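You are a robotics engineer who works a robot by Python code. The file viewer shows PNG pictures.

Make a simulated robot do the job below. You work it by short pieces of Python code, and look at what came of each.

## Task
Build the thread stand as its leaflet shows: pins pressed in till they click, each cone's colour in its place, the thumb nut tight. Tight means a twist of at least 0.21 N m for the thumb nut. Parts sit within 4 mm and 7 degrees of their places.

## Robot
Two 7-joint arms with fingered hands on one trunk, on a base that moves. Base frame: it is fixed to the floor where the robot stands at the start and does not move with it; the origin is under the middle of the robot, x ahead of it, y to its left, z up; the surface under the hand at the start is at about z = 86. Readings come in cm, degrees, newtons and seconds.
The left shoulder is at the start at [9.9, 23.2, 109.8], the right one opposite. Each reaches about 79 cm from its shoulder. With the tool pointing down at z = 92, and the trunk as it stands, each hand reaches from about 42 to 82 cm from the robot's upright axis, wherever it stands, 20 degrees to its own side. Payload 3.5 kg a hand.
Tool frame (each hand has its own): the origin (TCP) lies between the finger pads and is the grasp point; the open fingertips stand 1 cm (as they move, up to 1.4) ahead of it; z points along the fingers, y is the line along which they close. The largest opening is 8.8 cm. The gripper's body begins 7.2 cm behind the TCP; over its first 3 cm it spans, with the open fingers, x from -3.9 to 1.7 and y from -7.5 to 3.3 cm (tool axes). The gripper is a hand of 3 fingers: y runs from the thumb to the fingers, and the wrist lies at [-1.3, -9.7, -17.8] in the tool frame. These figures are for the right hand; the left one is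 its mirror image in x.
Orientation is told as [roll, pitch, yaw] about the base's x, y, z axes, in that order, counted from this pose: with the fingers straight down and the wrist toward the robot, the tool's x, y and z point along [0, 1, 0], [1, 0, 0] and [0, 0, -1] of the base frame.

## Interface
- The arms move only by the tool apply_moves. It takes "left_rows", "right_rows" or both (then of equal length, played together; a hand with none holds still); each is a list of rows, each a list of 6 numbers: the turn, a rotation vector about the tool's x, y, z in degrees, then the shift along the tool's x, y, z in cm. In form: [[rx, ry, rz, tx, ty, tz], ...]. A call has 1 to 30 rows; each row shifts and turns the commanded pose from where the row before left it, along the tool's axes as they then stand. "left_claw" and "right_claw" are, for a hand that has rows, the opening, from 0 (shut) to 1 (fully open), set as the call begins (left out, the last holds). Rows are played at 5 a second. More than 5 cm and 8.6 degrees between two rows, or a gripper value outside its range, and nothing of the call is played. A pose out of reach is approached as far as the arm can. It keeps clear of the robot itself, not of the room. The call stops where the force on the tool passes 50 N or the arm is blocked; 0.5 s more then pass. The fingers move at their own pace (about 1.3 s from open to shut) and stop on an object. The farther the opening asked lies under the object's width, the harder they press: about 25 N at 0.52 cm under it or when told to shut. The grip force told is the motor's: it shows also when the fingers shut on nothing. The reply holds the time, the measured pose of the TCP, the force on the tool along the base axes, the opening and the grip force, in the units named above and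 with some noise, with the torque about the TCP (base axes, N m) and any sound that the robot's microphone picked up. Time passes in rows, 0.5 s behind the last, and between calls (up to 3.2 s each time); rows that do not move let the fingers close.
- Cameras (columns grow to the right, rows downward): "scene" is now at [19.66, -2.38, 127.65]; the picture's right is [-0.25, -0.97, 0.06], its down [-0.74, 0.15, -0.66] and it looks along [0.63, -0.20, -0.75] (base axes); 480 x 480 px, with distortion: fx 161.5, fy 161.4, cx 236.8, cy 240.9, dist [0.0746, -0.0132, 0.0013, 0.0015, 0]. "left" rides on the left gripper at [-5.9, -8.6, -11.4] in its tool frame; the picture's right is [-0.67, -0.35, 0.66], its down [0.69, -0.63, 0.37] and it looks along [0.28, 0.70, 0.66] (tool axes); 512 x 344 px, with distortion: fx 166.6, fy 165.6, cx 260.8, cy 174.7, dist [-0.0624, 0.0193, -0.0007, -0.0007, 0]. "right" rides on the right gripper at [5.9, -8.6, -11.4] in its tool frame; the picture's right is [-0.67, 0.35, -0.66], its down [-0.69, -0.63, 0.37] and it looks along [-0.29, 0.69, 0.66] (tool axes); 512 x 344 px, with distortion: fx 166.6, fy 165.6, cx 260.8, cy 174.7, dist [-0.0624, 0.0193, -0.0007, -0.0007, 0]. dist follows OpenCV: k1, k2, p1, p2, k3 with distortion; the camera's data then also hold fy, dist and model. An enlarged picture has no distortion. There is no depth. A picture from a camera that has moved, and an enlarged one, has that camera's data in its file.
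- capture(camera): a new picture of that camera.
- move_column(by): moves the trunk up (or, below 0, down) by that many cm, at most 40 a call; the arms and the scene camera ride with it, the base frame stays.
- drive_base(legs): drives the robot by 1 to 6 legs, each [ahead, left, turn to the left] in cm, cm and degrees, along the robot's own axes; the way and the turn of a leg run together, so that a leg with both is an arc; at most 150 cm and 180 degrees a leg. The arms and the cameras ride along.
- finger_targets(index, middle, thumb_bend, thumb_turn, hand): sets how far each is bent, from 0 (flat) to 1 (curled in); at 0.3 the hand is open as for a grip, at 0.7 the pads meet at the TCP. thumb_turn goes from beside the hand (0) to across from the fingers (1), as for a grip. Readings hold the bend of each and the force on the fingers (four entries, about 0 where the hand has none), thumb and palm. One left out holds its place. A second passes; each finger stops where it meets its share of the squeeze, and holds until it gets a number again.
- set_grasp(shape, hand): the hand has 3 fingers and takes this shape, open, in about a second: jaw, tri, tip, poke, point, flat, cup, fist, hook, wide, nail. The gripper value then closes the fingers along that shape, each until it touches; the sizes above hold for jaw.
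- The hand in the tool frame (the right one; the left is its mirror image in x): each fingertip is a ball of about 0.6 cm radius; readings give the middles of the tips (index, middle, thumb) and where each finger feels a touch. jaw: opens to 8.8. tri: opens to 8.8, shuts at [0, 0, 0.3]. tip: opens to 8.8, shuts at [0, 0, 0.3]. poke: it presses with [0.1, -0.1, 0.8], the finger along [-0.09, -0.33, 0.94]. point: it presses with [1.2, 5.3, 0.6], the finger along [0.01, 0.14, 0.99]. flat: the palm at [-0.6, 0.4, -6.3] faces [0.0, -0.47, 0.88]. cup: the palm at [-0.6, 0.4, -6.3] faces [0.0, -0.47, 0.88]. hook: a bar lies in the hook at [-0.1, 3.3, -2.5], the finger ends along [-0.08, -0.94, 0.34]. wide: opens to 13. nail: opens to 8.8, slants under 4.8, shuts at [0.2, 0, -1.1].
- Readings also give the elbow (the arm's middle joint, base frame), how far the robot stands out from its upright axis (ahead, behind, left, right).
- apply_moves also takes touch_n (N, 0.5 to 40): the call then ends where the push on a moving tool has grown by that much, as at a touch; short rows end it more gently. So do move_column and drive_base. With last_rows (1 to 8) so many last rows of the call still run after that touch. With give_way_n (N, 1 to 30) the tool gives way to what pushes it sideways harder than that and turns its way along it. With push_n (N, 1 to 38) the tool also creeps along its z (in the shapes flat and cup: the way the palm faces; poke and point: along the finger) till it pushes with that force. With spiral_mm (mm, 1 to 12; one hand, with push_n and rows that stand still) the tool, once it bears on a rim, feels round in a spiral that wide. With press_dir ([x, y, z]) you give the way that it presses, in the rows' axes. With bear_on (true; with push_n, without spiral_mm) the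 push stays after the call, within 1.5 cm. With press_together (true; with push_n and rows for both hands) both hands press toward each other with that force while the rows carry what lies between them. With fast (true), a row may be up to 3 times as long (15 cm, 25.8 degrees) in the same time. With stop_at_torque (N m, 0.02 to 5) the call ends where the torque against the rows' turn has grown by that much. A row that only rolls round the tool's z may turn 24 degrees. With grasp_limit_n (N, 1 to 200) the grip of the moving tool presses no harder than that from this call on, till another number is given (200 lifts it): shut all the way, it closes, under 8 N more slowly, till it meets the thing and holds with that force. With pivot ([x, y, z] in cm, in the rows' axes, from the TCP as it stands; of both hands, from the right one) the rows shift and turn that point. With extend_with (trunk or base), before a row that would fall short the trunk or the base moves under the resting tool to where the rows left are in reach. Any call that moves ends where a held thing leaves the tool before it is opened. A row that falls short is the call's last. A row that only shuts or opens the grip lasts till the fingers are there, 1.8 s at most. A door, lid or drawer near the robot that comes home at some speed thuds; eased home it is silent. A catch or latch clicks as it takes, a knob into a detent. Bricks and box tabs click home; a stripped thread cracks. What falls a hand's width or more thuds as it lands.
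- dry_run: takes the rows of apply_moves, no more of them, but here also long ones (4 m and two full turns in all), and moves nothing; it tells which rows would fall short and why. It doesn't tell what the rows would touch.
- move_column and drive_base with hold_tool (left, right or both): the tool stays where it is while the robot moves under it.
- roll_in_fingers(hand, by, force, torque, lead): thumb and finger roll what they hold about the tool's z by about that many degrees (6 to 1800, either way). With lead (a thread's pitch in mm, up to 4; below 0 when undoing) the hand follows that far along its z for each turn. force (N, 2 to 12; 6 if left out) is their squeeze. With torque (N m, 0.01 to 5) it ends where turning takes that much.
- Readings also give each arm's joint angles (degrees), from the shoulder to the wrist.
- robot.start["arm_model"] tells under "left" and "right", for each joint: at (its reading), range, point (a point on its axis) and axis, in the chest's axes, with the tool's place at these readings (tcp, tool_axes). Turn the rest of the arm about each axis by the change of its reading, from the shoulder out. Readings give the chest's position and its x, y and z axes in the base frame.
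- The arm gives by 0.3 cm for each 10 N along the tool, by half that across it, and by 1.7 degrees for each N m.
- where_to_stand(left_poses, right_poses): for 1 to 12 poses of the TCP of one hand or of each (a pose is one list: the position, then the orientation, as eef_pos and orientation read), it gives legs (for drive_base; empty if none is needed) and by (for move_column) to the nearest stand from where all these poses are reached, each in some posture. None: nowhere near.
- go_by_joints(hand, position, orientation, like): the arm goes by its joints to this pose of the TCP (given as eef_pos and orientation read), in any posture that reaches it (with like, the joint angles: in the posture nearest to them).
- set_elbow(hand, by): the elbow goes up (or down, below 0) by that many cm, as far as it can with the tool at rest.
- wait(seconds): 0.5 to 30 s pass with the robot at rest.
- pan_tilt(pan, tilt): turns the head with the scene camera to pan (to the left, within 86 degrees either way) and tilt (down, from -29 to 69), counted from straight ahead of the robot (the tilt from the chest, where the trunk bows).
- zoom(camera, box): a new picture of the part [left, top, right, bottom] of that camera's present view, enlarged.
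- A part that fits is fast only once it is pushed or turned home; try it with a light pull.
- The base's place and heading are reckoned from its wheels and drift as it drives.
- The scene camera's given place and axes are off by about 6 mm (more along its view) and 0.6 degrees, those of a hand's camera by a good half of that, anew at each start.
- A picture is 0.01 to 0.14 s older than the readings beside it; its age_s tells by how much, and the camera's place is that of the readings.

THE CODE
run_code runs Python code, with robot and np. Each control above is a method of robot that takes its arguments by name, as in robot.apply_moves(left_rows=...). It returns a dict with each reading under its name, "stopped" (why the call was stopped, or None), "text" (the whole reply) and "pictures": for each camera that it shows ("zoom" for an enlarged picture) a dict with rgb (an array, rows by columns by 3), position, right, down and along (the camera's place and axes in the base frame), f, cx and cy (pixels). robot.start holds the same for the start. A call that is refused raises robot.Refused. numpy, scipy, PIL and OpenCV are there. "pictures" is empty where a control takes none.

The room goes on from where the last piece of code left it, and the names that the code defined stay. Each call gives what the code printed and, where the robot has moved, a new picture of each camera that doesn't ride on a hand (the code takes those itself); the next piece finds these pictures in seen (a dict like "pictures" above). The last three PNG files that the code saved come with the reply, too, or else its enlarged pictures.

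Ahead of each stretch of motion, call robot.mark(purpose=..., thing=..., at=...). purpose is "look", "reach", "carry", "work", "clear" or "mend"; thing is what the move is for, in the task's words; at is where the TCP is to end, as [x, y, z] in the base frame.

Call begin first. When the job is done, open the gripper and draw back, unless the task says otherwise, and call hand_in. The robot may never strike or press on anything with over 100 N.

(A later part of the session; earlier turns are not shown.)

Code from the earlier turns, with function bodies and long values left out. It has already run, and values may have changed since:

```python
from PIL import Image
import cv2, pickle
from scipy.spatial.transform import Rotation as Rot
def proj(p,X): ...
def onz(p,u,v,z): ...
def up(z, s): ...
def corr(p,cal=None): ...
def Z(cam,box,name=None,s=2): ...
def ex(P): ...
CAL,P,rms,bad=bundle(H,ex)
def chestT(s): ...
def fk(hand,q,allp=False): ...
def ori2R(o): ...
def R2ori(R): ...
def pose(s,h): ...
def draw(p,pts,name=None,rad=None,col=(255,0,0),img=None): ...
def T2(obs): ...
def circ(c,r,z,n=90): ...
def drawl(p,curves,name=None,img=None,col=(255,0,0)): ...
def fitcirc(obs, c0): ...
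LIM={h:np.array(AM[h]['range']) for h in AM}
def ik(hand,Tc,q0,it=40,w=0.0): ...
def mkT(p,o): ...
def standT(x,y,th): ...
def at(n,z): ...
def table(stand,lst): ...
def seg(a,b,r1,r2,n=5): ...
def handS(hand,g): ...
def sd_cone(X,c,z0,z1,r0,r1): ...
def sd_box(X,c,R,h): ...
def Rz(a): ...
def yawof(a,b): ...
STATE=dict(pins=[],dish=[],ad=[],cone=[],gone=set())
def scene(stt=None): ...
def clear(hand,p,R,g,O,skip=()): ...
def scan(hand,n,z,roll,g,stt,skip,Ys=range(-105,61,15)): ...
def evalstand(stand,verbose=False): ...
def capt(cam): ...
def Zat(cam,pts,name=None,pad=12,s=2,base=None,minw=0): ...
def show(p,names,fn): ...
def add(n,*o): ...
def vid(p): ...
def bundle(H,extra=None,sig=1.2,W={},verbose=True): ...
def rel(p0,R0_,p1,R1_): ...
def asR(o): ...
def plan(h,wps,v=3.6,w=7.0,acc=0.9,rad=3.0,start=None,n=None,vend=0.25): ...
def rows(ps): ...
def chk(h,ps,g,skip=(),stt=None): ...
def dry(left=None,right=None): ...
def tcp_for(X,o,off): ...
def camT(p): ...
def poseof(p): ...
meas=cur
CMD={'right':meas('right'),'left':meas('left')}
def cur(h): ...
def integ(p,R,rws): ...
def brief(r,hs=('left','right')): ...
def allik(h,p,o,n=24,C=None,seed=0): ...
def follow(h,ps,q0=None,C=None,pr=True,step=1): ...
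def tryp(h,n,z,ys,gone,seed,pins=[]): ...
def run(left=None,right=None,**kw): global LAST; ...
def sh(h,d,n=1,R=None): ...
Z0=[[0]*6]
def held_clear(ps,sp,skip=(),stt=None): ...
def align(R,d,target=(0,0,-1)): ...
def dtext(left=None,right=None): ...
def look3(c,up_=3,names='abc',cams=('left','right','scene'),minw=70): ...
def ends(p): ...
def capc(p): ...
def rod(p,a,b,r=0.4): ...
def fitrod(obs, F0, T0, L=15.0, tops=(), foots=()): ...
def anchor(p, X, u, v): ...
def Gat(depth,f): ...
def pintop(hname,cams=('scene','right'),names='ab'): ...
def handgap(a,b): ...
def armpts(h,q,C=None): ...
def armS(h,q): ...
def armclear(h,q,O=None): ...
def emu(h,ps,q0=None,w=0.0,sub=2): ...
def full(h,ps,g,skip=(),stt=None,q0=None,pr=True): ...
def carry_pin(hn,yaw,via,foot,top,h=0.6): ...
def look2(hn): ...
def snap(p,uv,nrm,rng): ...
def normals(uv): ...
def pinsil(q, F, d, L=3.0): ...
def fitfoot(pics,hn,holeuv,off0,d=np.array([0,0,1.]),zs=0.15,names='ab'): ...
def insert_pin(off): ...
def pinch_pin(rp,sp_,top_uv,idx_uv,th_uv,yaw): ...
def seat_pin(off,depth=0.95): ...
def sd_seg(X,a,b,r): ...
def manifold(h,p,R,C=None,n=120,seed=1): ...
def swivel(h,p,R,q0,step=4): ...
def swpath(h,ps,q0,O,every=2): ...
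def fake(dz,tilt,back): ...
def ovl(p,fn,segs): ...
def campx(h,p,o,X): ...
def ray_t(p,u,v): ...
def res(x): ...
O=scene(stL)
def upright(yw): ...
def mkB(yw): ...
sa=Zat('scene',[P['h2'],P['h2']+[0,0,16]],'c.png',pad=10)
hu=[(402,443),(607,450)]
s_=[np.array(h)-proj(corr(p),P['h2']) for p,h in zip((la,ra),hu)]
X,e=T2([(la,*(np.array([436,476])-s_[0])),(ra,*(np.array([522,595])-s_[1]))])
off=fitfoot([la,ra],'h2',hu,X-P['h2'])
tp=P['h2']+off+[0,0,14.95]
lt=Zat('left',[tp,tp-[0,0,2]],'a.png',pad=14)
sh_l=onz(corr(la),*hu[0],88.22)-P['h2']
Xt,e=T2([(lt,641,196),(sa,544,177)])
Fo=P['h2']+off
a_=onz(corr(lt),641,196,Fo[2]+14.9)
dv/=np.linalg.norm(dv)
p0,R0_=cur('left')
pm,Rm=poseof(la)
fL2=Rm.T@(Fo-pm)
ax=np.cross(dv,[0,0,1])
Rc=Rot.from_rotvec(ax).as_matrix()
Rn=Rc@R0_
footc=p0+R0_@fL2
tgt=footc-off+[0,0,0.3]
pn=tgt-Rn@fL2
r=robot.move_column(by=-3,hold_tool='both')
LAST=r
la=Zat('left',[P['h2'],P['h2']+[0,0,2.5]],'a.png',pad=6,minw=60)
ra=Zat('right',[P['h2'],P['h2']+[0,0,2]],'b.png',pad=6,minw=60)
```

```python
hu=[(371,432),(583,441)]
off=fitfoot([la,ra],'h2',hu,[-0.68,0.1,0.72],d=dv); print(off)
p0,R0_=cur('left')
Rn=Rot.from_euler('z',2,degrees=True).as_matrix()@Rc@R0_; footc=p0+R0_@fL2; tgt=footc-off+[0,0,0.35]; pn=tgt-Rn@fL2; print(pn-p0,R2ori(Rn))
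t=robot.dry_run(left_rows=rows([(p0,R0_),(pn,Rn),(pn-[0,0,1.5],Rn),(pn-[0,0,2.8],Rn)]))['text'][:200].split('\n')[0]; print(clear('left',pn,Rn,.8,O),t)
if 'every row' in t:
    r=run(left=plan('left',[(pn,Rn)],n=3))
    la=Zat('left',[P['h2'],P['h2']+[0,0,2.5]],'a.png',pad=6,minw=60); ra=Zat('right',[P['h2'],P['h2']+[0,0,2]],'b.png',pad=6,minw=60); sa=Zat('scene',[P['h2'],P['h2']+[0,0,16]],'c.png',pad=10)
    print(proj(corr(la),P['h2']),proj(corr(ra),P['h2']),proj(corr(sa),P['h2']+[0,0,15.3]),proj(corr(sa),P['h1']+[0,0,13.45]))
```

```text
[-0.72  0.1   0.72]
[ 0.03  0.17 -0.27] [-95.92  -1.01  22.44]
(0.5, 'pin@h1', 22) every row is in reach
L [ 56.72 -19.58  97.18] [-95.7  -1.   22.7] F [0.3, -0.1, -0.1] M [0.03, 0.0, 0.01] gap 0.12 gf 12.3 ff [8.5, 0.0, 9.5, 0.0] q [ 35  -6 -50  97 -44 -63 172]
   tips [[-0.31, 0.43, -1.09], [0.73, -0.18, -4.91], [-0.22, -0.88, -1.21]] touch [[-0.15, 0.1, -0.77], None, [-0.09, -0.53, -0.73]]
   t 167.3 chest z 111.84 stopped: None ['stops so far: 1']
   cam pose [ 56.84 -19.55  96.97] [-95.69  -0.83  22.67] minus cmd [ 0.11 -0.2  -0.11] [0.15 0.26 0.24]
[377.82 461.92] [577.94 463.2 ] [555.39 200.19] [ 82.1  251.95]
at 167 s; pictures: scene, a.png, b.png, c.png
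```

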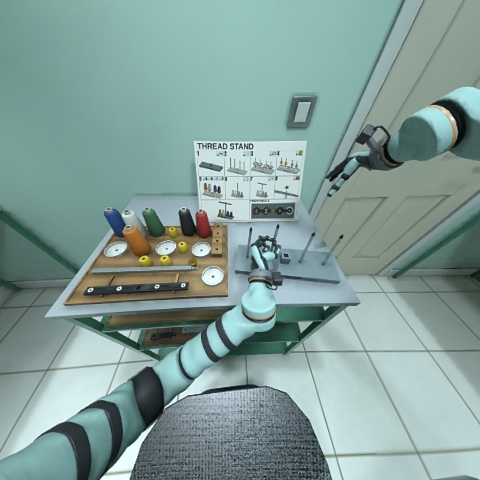

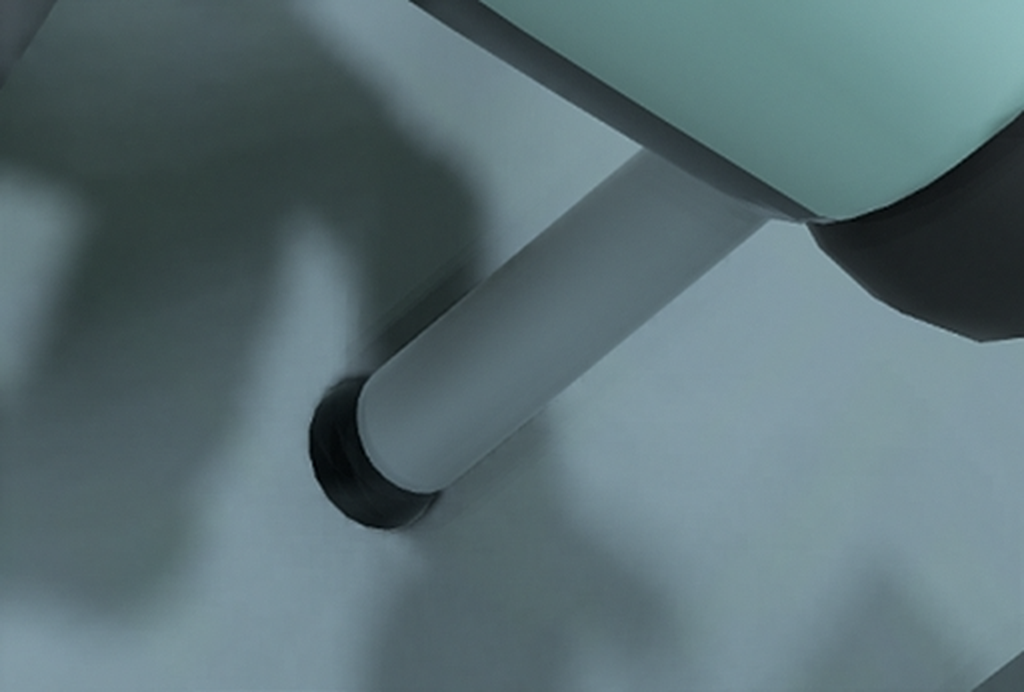

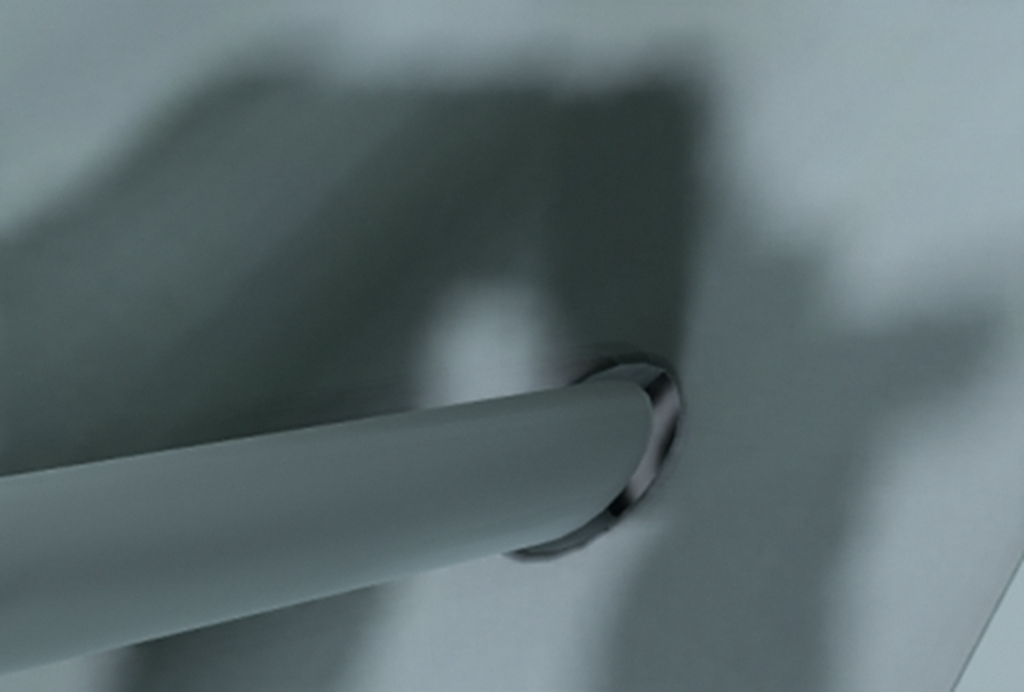

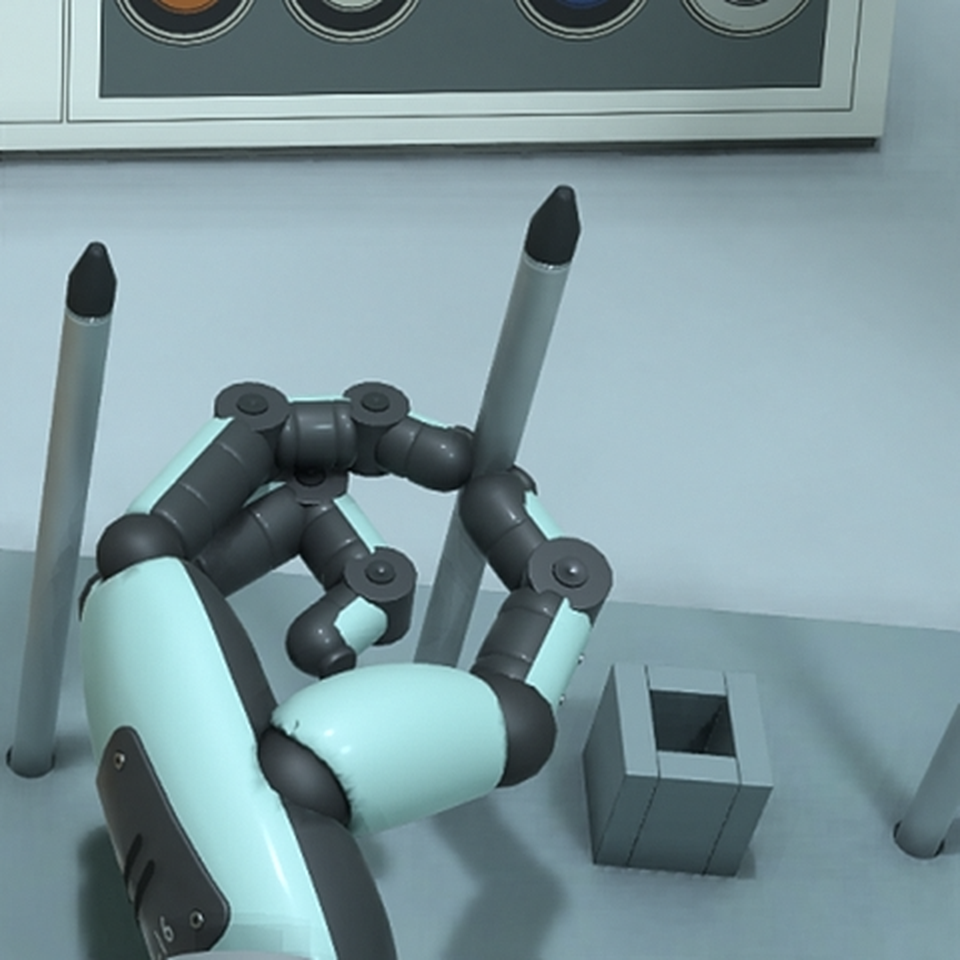

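```python
hu=[(376,452),(583,457)]
off=fitfoot([la,ra],'h2',hu,[0,0,0.36]); print(off)
```

```text
[ 0.01 -0.04  0.22]
at 167 s; pictures: c.png
```

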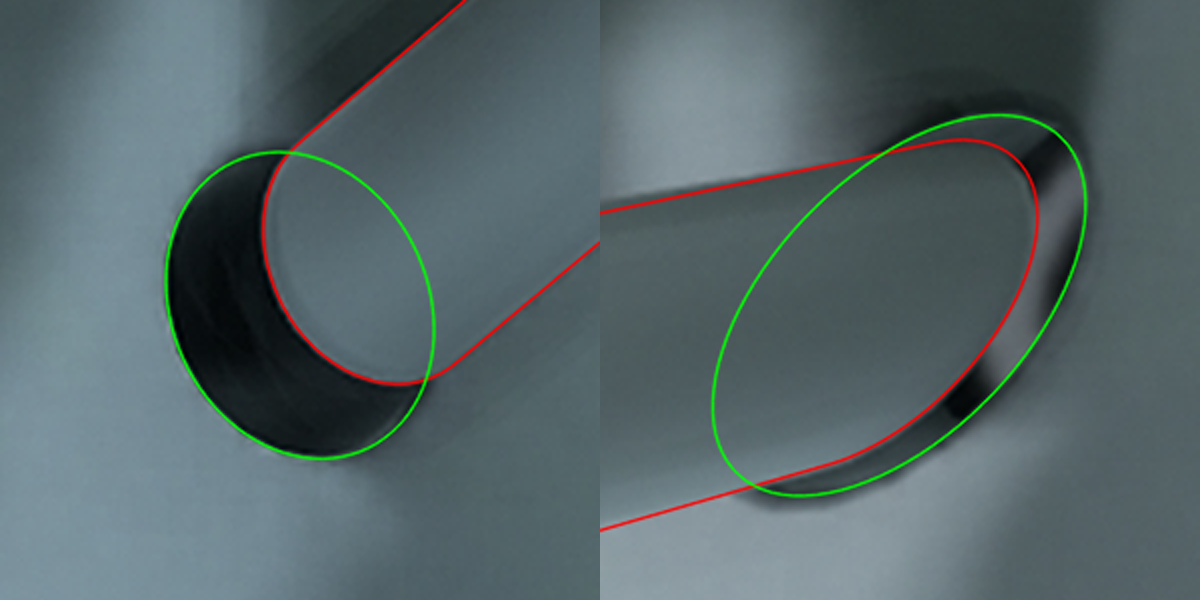

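```python
z0=cur('left')[0][2]
robot.mark(purpose='work',thing='pin',at=list(cur('left')[0]-[0,0,1.9]))
r=run(left=sh('left',[-0.03,0.03,-0.1],1)+sh('left',[0,0,-0.4],3)+sh('left',[0,0,-0.6],3),touch_n=3)
print(z0,meas('left')[0][2])
la=Zat('left',[P['h2'],P['h2']+[0,0,2.5]],'a.png',pad=6,minw=60)
```

```text
L [ 56.64 -19.52  96.29] [-95.6  -0.9  22.8] F [-0.4, -0.8, -1.2] M [0.02, 0.01, 0.02] gap 0.12 gf 12.2 ff [8.5, 0.0, 9.6, 0.0] q [ 33  -7 -50  96 -47 -60 172]
   tips [[-0.31, 0.43, -1.09], [0.73, -0.18, -4.91], [-0.22, -0.88, -1.21]] touch [[-0.09, 0.03, -0.88], None, [-0.22, -0.6, -0.63]]
   t 169.4 chest z 111.72 stopped: stopped in row 7 (left hand): the force on the tool changed by as much as was asked; the commanded pose now lies on the row's line, as far along as the tool got ['stops so far: 1', "stopped in row 7 (left hand): the force on the tool changed by as much as was asked; the commanded pose now lies on the row's line, as far along as the tool got"]
   cam pose [ 56.71 -19.42  96.21] [-95.62  -0.93  22.66] minus cmd [-0.   -0.09  0.22] [0.24 0.19 0.22]
97.08200624874682 96.20530977468394
at 169 s; pictures: scene, a.png
```

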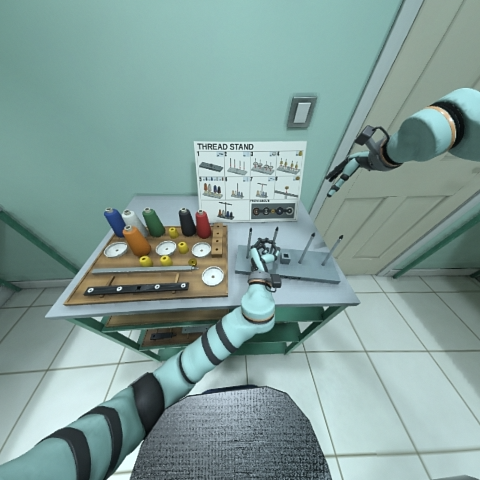

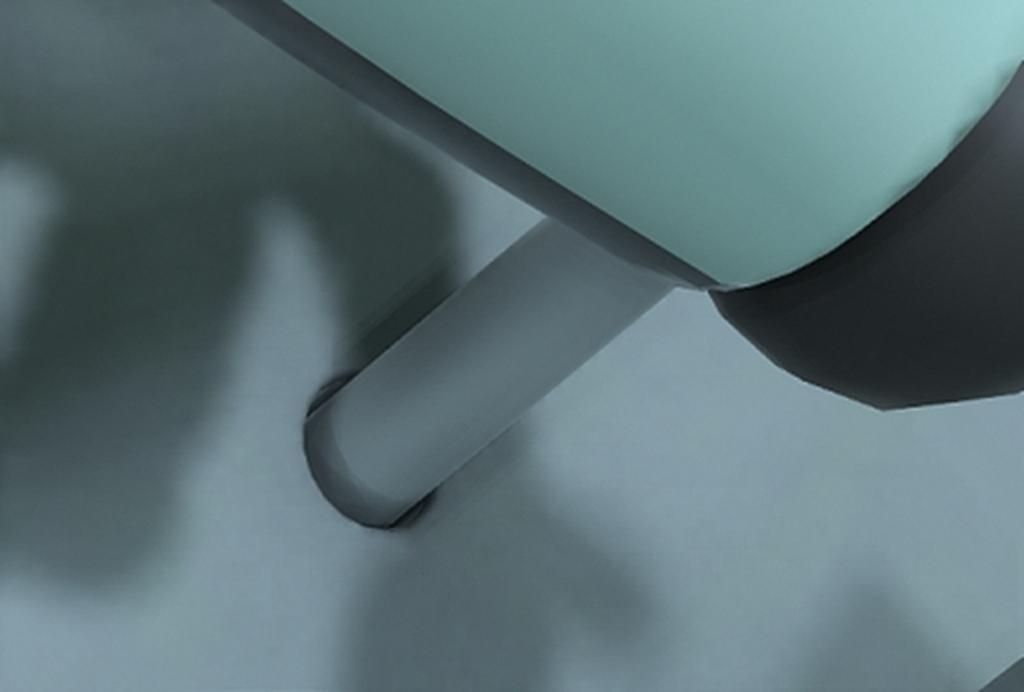

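```python
rw=Z0*2+sh('left',[0,0,-1.75],10)
t=robot.dry_run(left_rows=rw)['text'][:200].split('\n')[0]; print(t)
if 'every row' in t:
    r=run(left=rw,grasp_limit_n=25,touch_n=22)
    sa=Zat('scene',[P['h2'],P['h2']+[0,0,16]],'c.png',pad=10); print(proj(corr(sa),P['h2']+[0,0,13.45]),proj(corr(sa),P['h1']+[0,0,13.45]))
```

```text
every row is in reach
L [ 56.6  -19.37  95.17] [-95.8  -1.1  22.7] F [1.4, 0.8, 14.5] M [0.09, -0.06, 0.0] gap 0.0 gf 25.0 ff [22.9, 0.0, 23.2, 0.1] q [ 30  -9 -48  94 -52 -54 172]
   tips [[-0.38, 0.39, -1.03], [0.73, -0.18, -4.91], [-0.43, -0.89, -1.1]] touch [[-0.1, 0.13, -0.72], None, [-0.58, -0.6, -0.55]]
   t 172.2 chest z 111.68 stopped: None ['heard: snap', 'stops so far: 1']
   cam pose [ 56.6  -19.33  94.94] [-95.9   -1.14  22.63] minus cmd [-0.11  0.09  0.49] [-0.17 -0.3  -0.03]
[532.05 290.98] [ 85.04 255.31]
at 172 s; pictures: scene, c.png
```

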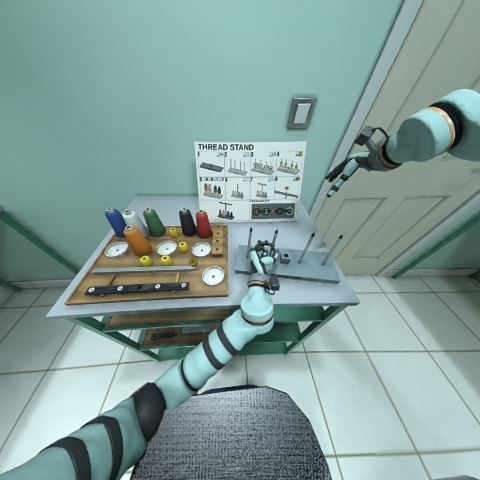

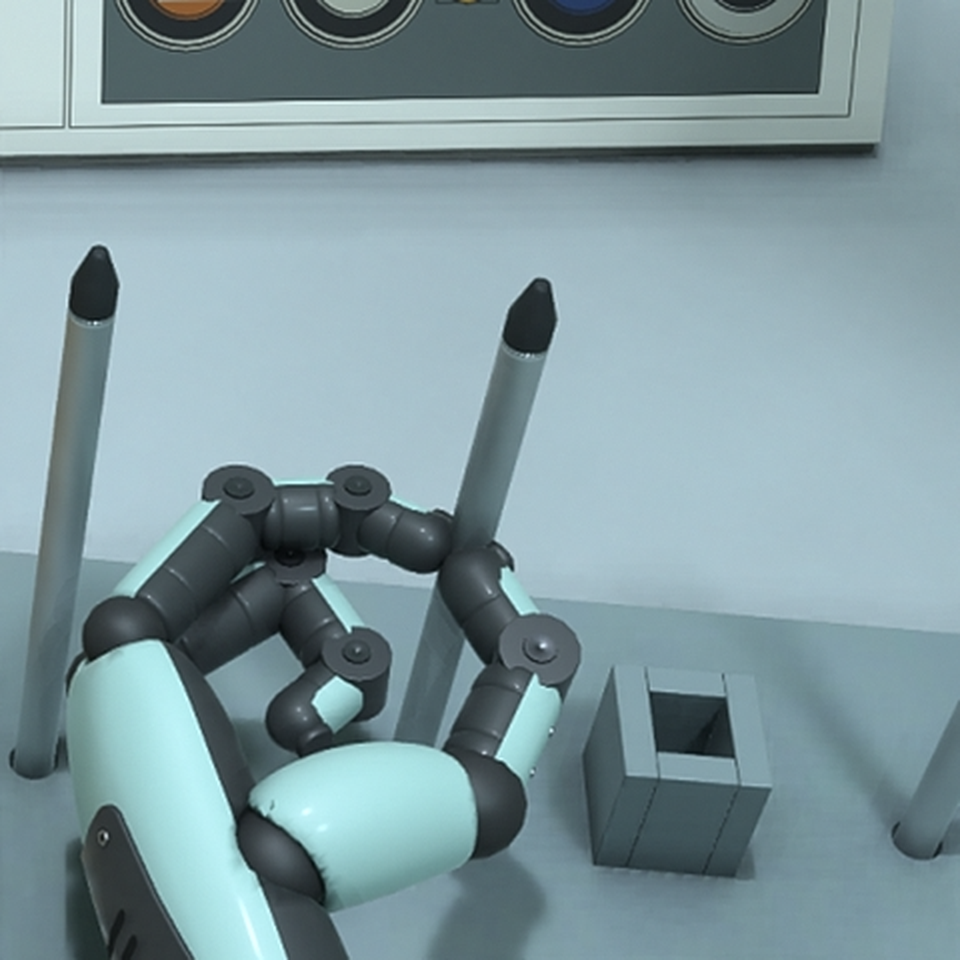

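```python
STATE['pins']=['h1','h2','h3','h4']; O=scene(STATE)
p0,R0_=cur('left'); zt_=R0_[:,2].copy(); zt_[2]=0; yt_=R0_[:,1].copy(); yt_[2]=0
a=p0+[0,0,0.5]
psO=plan('left',[(a-zt_*3.0-yt_*0.9+[0,0,.8],R0_,1.5),([48,-18,102],[-88,0,0],5),([45,-17,104],[-75,0,-38],5),([45,-17,104],[-30,0,-48],6),([48,-10,106],[-20,0,-28])],v=3.6,w=7.5,acc=.8,start=(a,R0_))
print(len(psO)); swpath('left',psO,LAST['left_joint angles'],O,every=3)
print([clear('left',p,R,2.2,O)[:2] for p,R in psO[:9]]); print(dtext(left=psO))
print([ (q.round().astype(int).tolist()) for q,e in emu('left',psO)][::4])
```

```text
24
0 [ 56.7 -19.4  95. ] [-96.  -1.  23.] q1 range 18 30 min clear (2.1, 'table') at 18 q [ 30 -10 -46  93 -53 -53 171]
3 [ 54.  -17.2  96.4] [-95.  -1.  20.] q1 range 10 31 min clear (4.0, 'table') at 10 q [ 25  -7 -49 104 -46 -54 162]
6 [ 49.8 -17.7 100.3] [-90.  -1.   5.] q1 range 10 48 min clear (4.5, 'table') at 48 q [ 31  -1 -49 117 -16 -59 142]
9 [ 46.9 -17.6 102.7] [-83.  -1. -14.] q1 range 20 65 min clear (2.9, 'table') at 54 q [ 58  22 -58 124  12 -62 156]
12 [ 45.4 -17.1 103.7] [-73.  -1. -34.] q1 range 33 91 min clear (2.7, 'table') at 53 q [ 79  36 -67 121  33 -41 146]
15 [ 45. -17. 104.] [-53.  -1. -43.] q1 range 47 125 min clear (2.7, 'table') at 58 q [102  40 -79 117  60 -36 126]
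18 [ 45.7 -15.3 104.5] [-31.   0. -42.] q1 range 59 155 min clear (4.3, 'table') at 65 q [123  39 -89 116  81 -45 118]
21 [ 47.5 -11.1 105.7] [-22.   0. -31.] q1 range 72 169 min clear (6.1, 'bar') at 72 q [136  42 -97 121  90 -55 128]
23 [ 48. -10. 106.] [-20.   0. -28.] q1 range 76 170 min clear (7.2, 'bar') at 76 q [139  43 -99 122  92 -56 131]
[(0.5, 'pin@h1'), (0.6, 'pin@h2'), (0.7, 'pin@h2'), (0.9, 'pin@h2'), (1.2, 'pin@h2'), (2.2, 'pin@h2'), (3.1, 'pin@h2'), (3.9, 'pin@h2'), (4.4, 'pin@h2')]
every row is in reach
[[30, -9, -48, 94, -52, -54, 172], [27, -4, -50, 109, -38, -56, 157], [39, 6, -48, 123, 7, -63, 135], [62, 26, -50, 121, 48, -53, 121], [88, 32, -59, 116, 76, -63, 110], [106, 37, -66, 119, 91, -85, 125]]
at 172 s; pictures: scene
```

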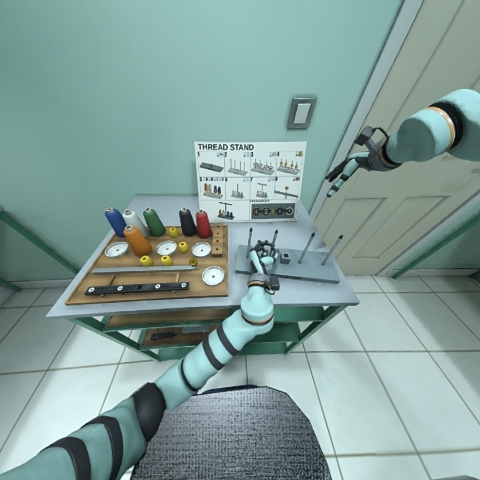

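```python
SHAPE={'left':'tip','right':'tip'}
def handS(hand,g):
    s=g/8.8; L=lambda a,b:np.array(a)*(1-s)+np.array(b)*s
    iD=L([.45,1.8,-.6],[.6,5.1,-1.1]); iP=L([.6,3.2,-2.7],[.7,4.9,-3.1]); iM=np.array([1.0,2.8,-6.6]); mM=np.array([-1.4,2.8,-6.8])
    if SHAPE[hand]=='jaw':
        it=L([.5,.6,.3],[.5,4.9,.2]); mt=L([-.9,.6,.3],[-.9,5,.3]); mD=L([-1,1.8,-.6],[-1,5.3,-1.1]); mP=L([-1.2,3.3,-2.7],[-1.2,5.1,-3.1])
    else:
        it=L([0,.6,.3],[.2,4.9,.2]); iD[0]-=.35; iP[0]-=.2; mt=np.array([-.7,-.35,-4.1]); mD=np.array([-.85,.3,-2.6]); mP=np.array([-1.1,2.4,-3.0])
    tt=L([0,-.7,.3],[0,-5,.1]); tI=L([0,-1.9,-1.2],[0,-4.4,-1.6]); tM=L([.1,-2.6,-4.1],[.1,-3.4,-4.4]); tB=np.array([.4,-2,-8.2])
    sp=seg(it,iD,.62,.72,3)+seg(iD,iP,.72,.8,4)+seg(iP,iM,.8,.95)+seg(mt,mD,.62,.72,3)+seg(mD,mP,.72,.8,4)+seg(mP,mM,.8,.95)
    sp+=seg(tt,tI,.7,.9,4)+seg(tI,tM,.9,1.1,4)+seg(tM,tB,1.3,1.5)
    for x0,x1 in ((.8,.3),(-.6,-1.2),(-1.6,-2.6)): sp+=seg([x0,2.3,-7.2],[x1,-4.5,-10.6],1.1,1.4,7)
    sp+=seg([-1.3,-6.8,-13.5],[-1.3,-11.5,-20],3.5,4.0,5)
    sp+=seg([6.2,-9.3,-12.1],[1.5,-9,-15],2.3,2.0,4)
    sp=np.array(sp)
    if hand=='left': sp[:,0]*=-1
    return sp
def qfor(h,p,R):
    q0=np.array([100,50,-70,100,100,-90,100.]) if h=='left' else np.array([115,50,-90,100,-120,90,-110.])
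    q,e=ik(h,np.linalg.inv(chestT(LAST))@mkT(p,R),q0,it=70,w=.3); m=np.minimum(q-LIM[h][:,0],LIM[h][:,1]-q)
    return q,e,m
ZT=86.95
def gscan(h,name,X,gap,roll,yaws,skip,stt=None,ups=(0,2,5),pit=0,thr=-9):
    O=scene(stt); out=[]
    for yw in yaws:
        R=ori2R([roll*(1 if h=='right' else -1),pit,yw]); g=tcp_for(X,R,[0,0,0.2])
        c=min(clear(h,g+[0,0,z],R,gap,O,skip) for z in ups); q,e,m=qfor(h,g,R)
        out.append(f"{yw}:{c[0]}{c[1][:7]}/"+('X' if e>.3 else str(int(m.min()))))
    print(h[0],name,' '.join(out))
for n in ('dishA','dishB','dishC','dishD'):
    for h in ('right','left'):
        gscan(h,n,np.r_[P[n][:2],ZT+.65],8.0,25,range(-80,10,10) if h=='right' else range(-45,50,10),(n,))
for n in ('h1','h2','h3','h4'):
    for h in ('right','left'):
        gscan(h,n,P[n]+[0,0,.65],7.6,25,range(-75,0,10) if h=='right' else range(-55,30,10),('pin@'+n,),ups=(0,2,4,6,8))
for roll in (20,23,25,28):
    R=ori2R([roll,0,-35]); g=tcp_for(P['h4']+[0,0,.65],R,[0.08,0,0.2]); print(roll,min(clear('right',g+[0,0,z],R,6.4,{'p':O['pin@h4']}) for z in (0,2,4,6)))
```

```text
r dishA -80:-0.3rimR/30 -70:0.0rimR/26 -60:0.5rimR/21 -50:1.1rimR/15 -40:1.7rimR/9 -30:2.2rimR/2 -20:2.0block/0 -10:2.0block/0 0:1.8rimR/7
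l dishA -45:1.2rimR/24 -35:1.9rimR/20 -25:2.0block/17 -15:1.8mast/15 -5:1.6mast/14 5:1.6mast/14 15:0.8mast/17 25:0.3mast/18 35:-0.2rimR/X 45:-0.4rimR/X
r dishB -80:-1.1block/27 -70:-0.8block/31 -60:-0.4block/27 -50:-0.5nut/24 -40:-0.7nut/20 -30:-0.5nut/17 -20:0.2nut/16 -10:0.2red/20 0:0.3red/30
l dishB -45:-0.6nut/51 -35:-0.7nut/45 -25:-0.4nut/40 -15:0.1nut/37 -5:0.7nut/34 5:1.0ad2/33 15:0.7ad2/23 25:0.0block/18 35:-0.6block/28 45:-1.0block/23
r dishC -80:0.4orange/X -70:0.5ad2/X -60:0.5ad2/8 -50:0.7ad2/15 -40:0.8ad1/20 -30:0.4ad1/25 -20:0.2ad3/29 -10:-0.2ad3/31 0:-0.3ad3/33
l dishC -45:-2.6orange/47 -35:-2.7orange/51 -25:-1.9orange/45 -15:-1.3orange/40 -5:-0.9orange/36 5:-0.8orange/33 15:-0.8orange/31 25:-0.6orange/24 35:-0.2orange/11 45:0.2ad2/28
r dishD -80:1.3orange/X -70:0.9orange/X -60:0.5orange/X -50:0.3orange/X -40:0.4orange/X -30:0.2orange/X -20:-0.2orange/X -10:-0.9orange/X 0:-1.8orange/X
l dishD -45:0.9blue/28 -35:0.4blue/32 -25:0.2blue/39 -15:0.2blue/51 -5:0.4blue/50 5:0.8blue/45 15:1.3blue/41 25:2.0blue/38 35:2.1orange/34 45:1.4orange/20
r h1 -75:1.3pin@h2/19 -65:0.9pin@h2/13 -55:0.6pin@h2/7 -45:0.7pin@h2/2 -35:0.5pin@h2/0 -25:0.1pin@h2/3 -15:-0.4pin@h2/10 -5:-1.0pin@h2/22
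l h1 -55:3.6rimR/53 -45:4.2rimR/48 -35:4.8rimR/44 -25:5.3rimR/41 -15:5.0rimR/40 -5:4.7rimR/30 5:4.5rimR/18 15:4.1rimR/23 25:2.9pin@h2/16
r h2 -75:-0.4socket/11 -65:-0.4socket/4 -55:-0.3socket/0 -45:-0.0socket/X -35:0.5socket/X -25:0.9socket/5 -15:1.0socket/15 -5:0.1pin@h3/23
l h2 -55:-1.5pin@h1/45 -45:-1.0pin@h1/46 -35:-0.3pin@h1/45 -25:0.2pin@h1/44 -15:0.6pin@h1/40 -5:0.7pin@h1/27 5:0.6pin@h1/15 15:0.9pin@h1/18 25:0.9socket/9
r h3 -75:1.0socket/0 -65:0.9pin@h4/X -55:0.6pin@h4/X -45:0.6pin@h4/X -35:0.5pin@h4/4 -25:0.1pin@h4/15 -15:-0.4pin@h4/19 -5:-1.0pin@h4/24
l h3 -55:-1.3pin@h2/28 -45:0.4pin@h2/29 -35:1.0socket/28 -25:0.8socket/26 -15:0.4socket/24 -5:-0.1socket/20 5:-0.3socket/15 15:-0.4socket/4 25:-0.4socket/0
r h4 -75:3.1pin@h3/X -65:4.3pin@h3/X -55:5.3pin@h3/X -45:6.0pin@h3/3 -35:6.7pin@h3/12 -25:7.2pin@h3/18 -15:6.5pin@h3/23 -5:5.8pin@h3/0
l h4 -55:-1.5pin@h3/13 -45:-1.0pin@h3/14 -35:-0.3pin@h3/14 -25:0.2pin@h3/12 -15:0.6pin@h3/9 -5:0.7pin@h3/4 5:0.6pin@h3/X 15:0.9pin@h3/X 25:1.4pin@h3/X
20 (0.7, 'p', 14)
23 (0.9, 'p', 14)
25 (0.9, 'p', 14)
28 (1.0, 'p', 14)
at 172 s; pictures: none, as the robot has not moved
```

```python
r=run(left=sh('left',[0,0,0.8],3))
print(r['left_force'])
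if r['left_force'][2]<-2.0:
    p0,R0_=cur('left'); a=p0+[0,0,-0.2]
    psO=plan('left',[(a-zt_*3.0-yt_*0.9+[0,0,.8],R0_,1.5),([48,-18,102],[-88,0,0],5),([45,-17,104],[-75,0,-38],5),([45,-17,104],[-30,0,-48],6),([49,-6,107],[-20,0,-25])],v=3.7,w=7.6,acc=.8,start=(a,R0_),vend=1.0)
    rw=sh('left',[0,0,-0.2],1)+Z0*2+rows(psO); print(len(rw))
    robot.mark(purpose='clear',thing='pin',at=[49,-6,107])
    r=run(left=rw,left_claw=0.24); print(r['left_elbow'],armclear('left',np.array(r['left_joint angles']),O))
```

```text
L [ 56.7  -19.38  95.28] [-95.6  -1.   22.8] F [0.0, 0.8, -7.0] M [0.03, -0.07, 0.01] gap 0.0 gf 24.8 ff [22.2, 0.0, 23.5, 0.1] q [ 31  -8 -49  95 -50 -57 172]
   tips [[-0.38, 0.39, -1.03], [0.73, -0.18, -4.91], [-0.25, -0.87, -1.08]] touch [[-0.1, 0.12, -0.67], None, [-0.45, -0.66, -0.66]]
   t 173.0 chest z 111.81 stopped: None ['stops so far: 1']
   cam pose [ 56.78 -19.27  95.16] [-95.61  -1.03  22.76] minus cmd [ 0.07  0.15 -0.1 ] [ 0.06 -0.09  0.1 ]
[0.0, 0.8, -7.0]
26
L [ 49.14  -6.11 107.22] [-20.1   0.1 -25.1] F [0.2, -0.2, -0.1] M [-0.01, 0.02, -0.01] gap 2.05 gf 0.1 ff [0.0, 0.1, 0.0, 0.0] q [116  50 -73 128  98 -86 134]
   tips [[-0.22, 1.6, -1.04], [0.73, -0.27, -3.96], [-0.21, -1.72, -1.08]] touch None
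   t 178.8 chest z 111.77 stopped: None ['stops so far: 1']
   cam pose [ 49.13  -6.04 107.11] [-20.08   0.1  -25.05] minus cmd [ 0.13 -0.04  0.11] [-0.03  0.12 -0.05]
[54.73, 31.18, 125.37] (22.3, 'pin@h1')
at 179 s; pictures: scene
```

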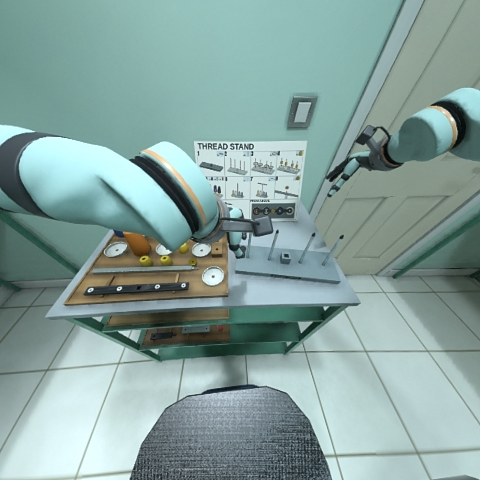

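```python
tops=[P[n]+[0,0,13.45] for n in ('h1','h2','h3','h4')]; feet=[P[n] for n in ('h1','h2','h3','h4')]
lp=Zat('left',tops+feet,'a.png',pad=8); sp_=Zat('scene',tops+feet,'b.png',pad=6)
def marks(p,fn,pts,r=9):
    im=p['rgb'].copy()
    for X in pts:
        u=proj(corr(p),X); cv2.circle(im,tuple(np.round(u*16).astype(int)),r*16,(255,0,0),1,cv2.LINE_AA,4); print(np.round(u),end=' ')
    print(); Image.fromarray(im).save(fn)
marks(lp,'a.png',tops+feet); marks(sp_,'b.png',tops+feet)
```

```text
[175. 453.] [367. 337.] [644. 171.] [851.  47.] [297. 646.] [440. 563.] [644. 445.] [794. 357.] 
[ 86. 311.] [324. 330.] [662. 357.] [911. 377.] [ 57. 580.] [253. 597.] [528. 622.] [730. 640.]
at 179 s; pictures: a.png, b.png
```

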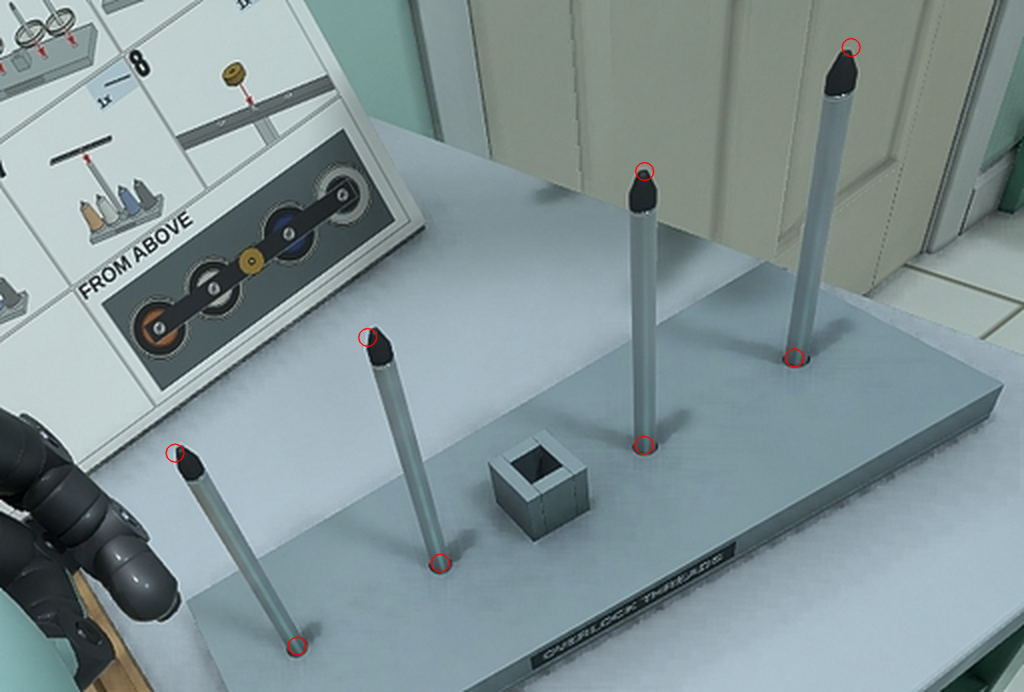

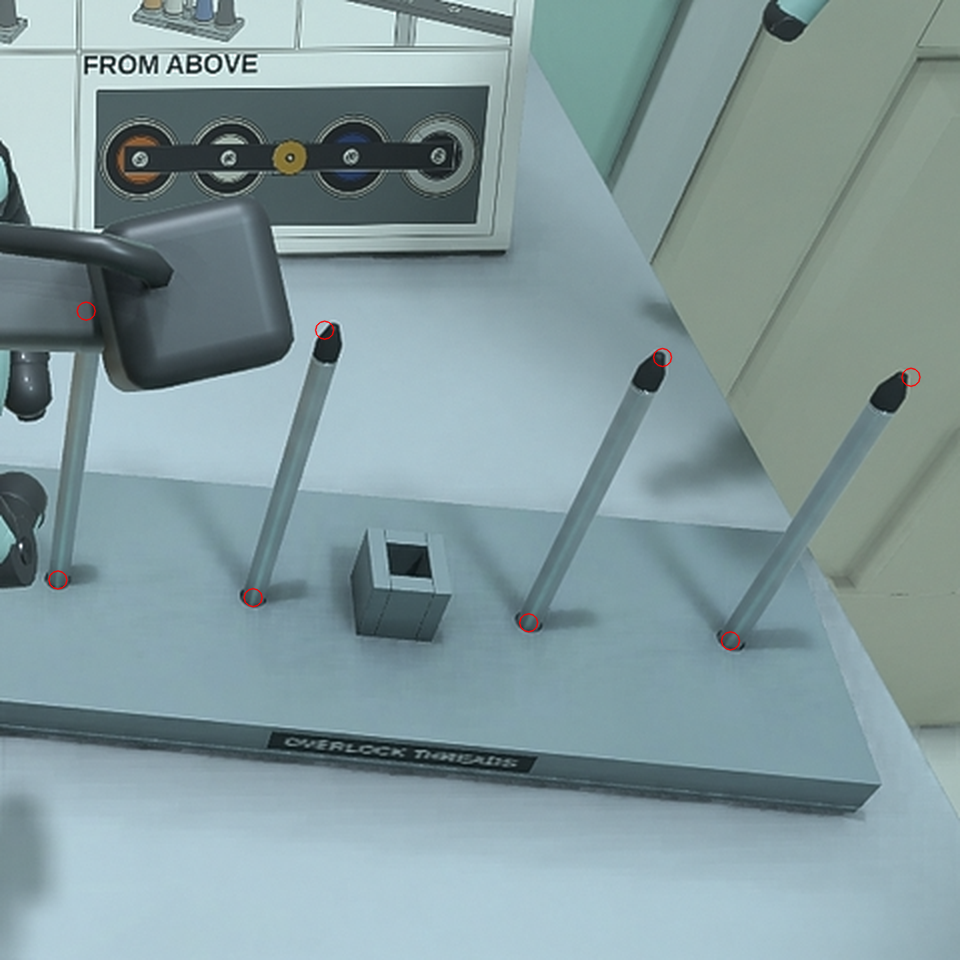

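```python
for n,a,b in (('h2',(374,330),(334,326)),('h3',(644,173),(659,355)),('h4',(848,52),(902,375))):
    X,e=T2([(lp,*a),(sp_,*b)]); P['t'+n[1]]=X; print(n,X,e,X-P[n])
X=onz(corr(lp),183,449,101.66); print('h1',X,X-P['h1']); P['t1']=X
RO=22
def dishpose(h,X,yw,roll=RO,dz=0.68,off=(0.03,0,0.2)):
    s=1 if h=='right' else -1; R=ori2R([roll*s,0,yw]); return tcp_for(np.r_[X[:2],X[2]+dz],R,[off[0]*s,off[1],off[2]]),R
gB,RB=dishpose('left',np.r_[P['dishB'][:2],ZT],2)
psL=plan('left',[(gB+[-2.5,-0.5,11],RB,5),(gB+[0,0,3.0],RB)],v=3.4,acc=.8)
full('left',psL+[(gB,RB)],8.0,skip=('dishB',)); print(dtext(left=psL+[(gB,RB)]))
```

```text
h2 [ 55.88 -18.99 101.87] [0.03, 0.03] [-0.17 -0.2  13.65]
h3 [ 51.57 -27.5  101.86] [0.05, 0.05] [-0.11  0.29 13.65]
h4 [ 48.48 -33.74 101.88] [0.06, 0.06] [-0.07  0.53 13.67]
h1 [ 59.02 -12.55 101.66] [-0.18 -0.24 13.45]
left rows 14 hand ((1.0, 'red', 0), 14) arm ((7.9, 'ad3'), 14) joint margin (16, 4, 0) ikerr 0.0 end q [ 88  53 -85 111  61 -76 139]
every row is in reach
at 179 s; pictures: scene
```

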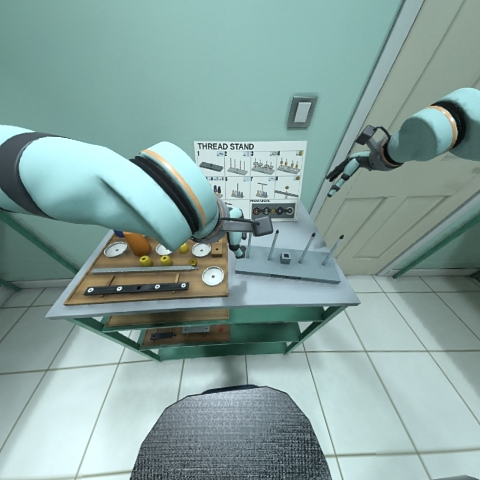

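```python
robot.mark(purpose='reach',thing='dish',at=list(gB))
r=run(left=psL,left_claw=0.9)
c=np.r_[P['dishB'][:2],ZT+1]
lp=Zat('left',list(circ(c,4.2,c[2],8))+[c+[0,0,3]],'a.png',pad=8); sp_=Zat('scene',list(circ(c,4.2,c[2],8))+[c+[0,0,5]],'b.png',pad=6)
def ovc(p,fn,cs):
    im=p['rgb'].copy()
    for c_,r_ in cs:
        u=proj(corr(p),circ(c_,r_,c_[2],80)); cv2.polylines(im,[np.round(u*16).astype(np.int32)],True,(255,0,0),1,cv2.LINE_AA,4)
    Image.fromarray(im).save(fn)
cs=[(c,3.3),(c-[0,0,.8],.5)]; ovc(lp,'a.png',cs); ovc(sp_,'b.png',cs)
```

```text
L [68.1   1.53 90.89] [-22.1  -0.1   2. ] F [-0.3, -0.5, 0.0] M [0.0, 0.02, 0.01] gap 7.71 gf 0.1 ff [0.0, 0.1, 0.0, 0.0] q [ 91  55 -83 113  66 -78 138]
   tips [[-0.01, 4.51, 0.3], [0.73, -0.27, -3.96], [0.01, -4.72, 0.13]] touch None
   t 181.9 chest z 111.77 stopped: None ['stops so far: 1']
   cam pose [68.23  1.7  90.88] [-22.05  -0.1    2.16] minus cmd [0.01 0.06 0.07] [-0.05 -0.1   0.16]
at 182 s; pictures: scene, a.png, b.png
```

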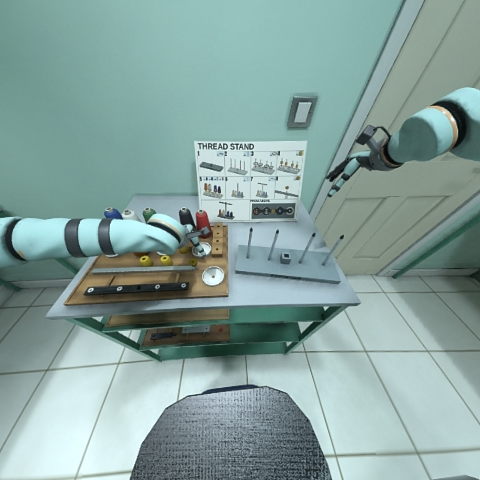

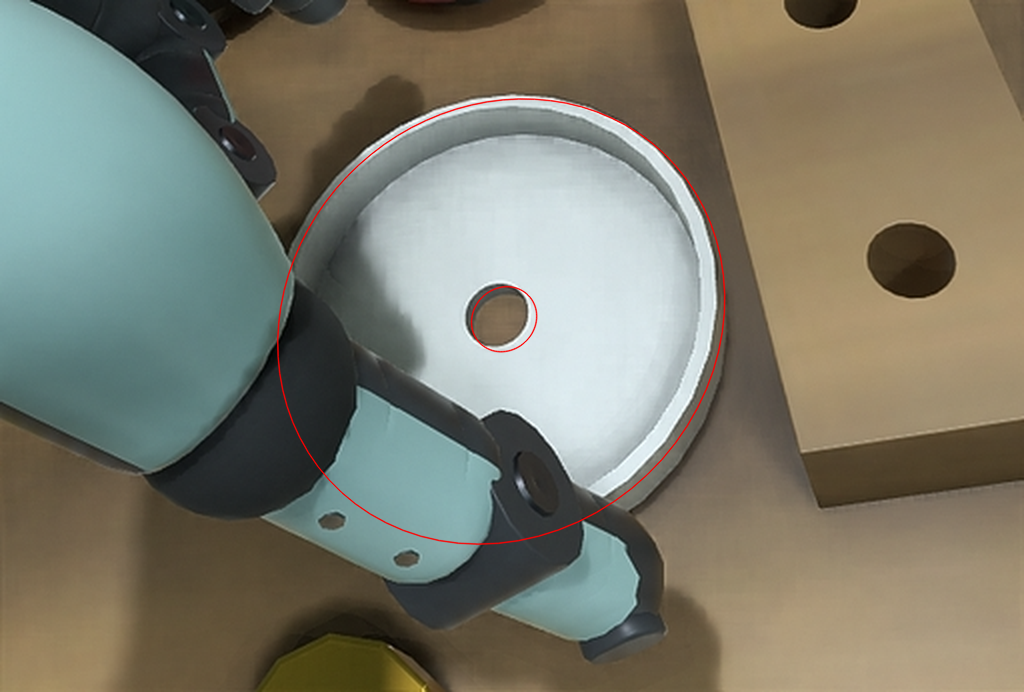

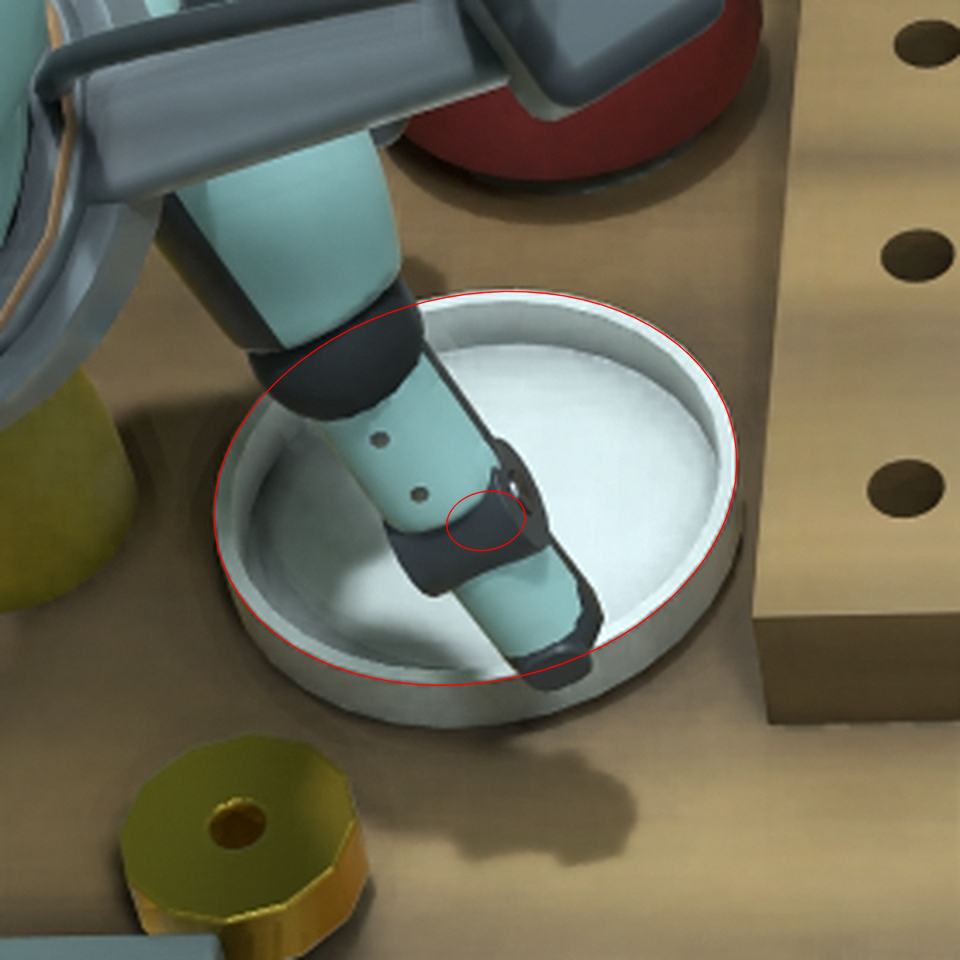

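```python
pm,Rm=poseof(lp); X=onz(corr(lp),497,315,ZT+.2); print(X-P['dishB'])
p0,R0_=cur('left'); ctr=p0+(X-pm)
g=tcp_for(np.r_[ctr[:2],ZT+0.64],R0_,[0,-0.1,0.22]); print(g-p0)
ps=plan('left',[(g+[0,0,1.6],R0_,.8),(g,R0_)],v=.5,acc=.4)
r=run(left=ps,touch_n=3)
r=run(left=Z0,left_claw=0.6,grasp_limit_n=8)
lp=Zat('left',list(circ(c,4.2,c[2],8)),'a.png',pad=8); sp_=Zat('scene',list(circ(c,4.2,c[2],8))+[c+[0,0,2]],'b.png',pad=6); ovc(lp,'a.png',cs); ovc(sp_,'b.png',cs)
```

```text
[ 0.09  0.07 -0.05]
[ 0.18 -0.01 -3.01]
L [68.45  1.51 87.98] [-22.1  -0.1   2.2] F [0.1, -0.4, -0.6] M [0.0, -0.01, -0.02] gap 7.71 gf 0.1 ff [0.0, 0.1, 0.1, 0.0] q [ 88  53 -85 111  61 -76 139]
   tips [[-0.01, 4.51, 0.3], [0.73, -0.27, -3.96], [0.01, -4.72, 0.13]] touch None
   t 183.7 chest z 111.88 stopped: None ['stops so far: 1']
   cam pose [68.52  1.47 87.73] [-22.13  -0.08   2.19] minus cmd [ 0.11 -0.14 -0.06] [-0.12 -0.09  0.19]
L [68.45  1.51 88.  ] [-22.1  -0.1   2.2] F [0.0, -0.28, 0.01] M [-0.02, 0.01, -0.01] gap 6.48 gf 7.6 ff [7.8, 0.0, 7.8, 0.0] q [ 88  53 -85 111  61 -76 139]
   tips [[0.01, 3.41, -0.3], [0.64, -0.25, -4.51], [0.02, -3.82, 0.06]] touch [[-0.06, 3.01, -0.25], None, [-0.08, -3.32, 0.04]]
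   t 185.0 chest z 111.88 stopped: None ['stops so far: 1']
   cam pose [68.51  1.47 87.75] [-22.14  -0.1    2.18] minus cmd [ 0.11 -0.15 -0.04] [-0.14 -0.11  0.18]
at 185 s; pictures: scene, a.png, b.png
```

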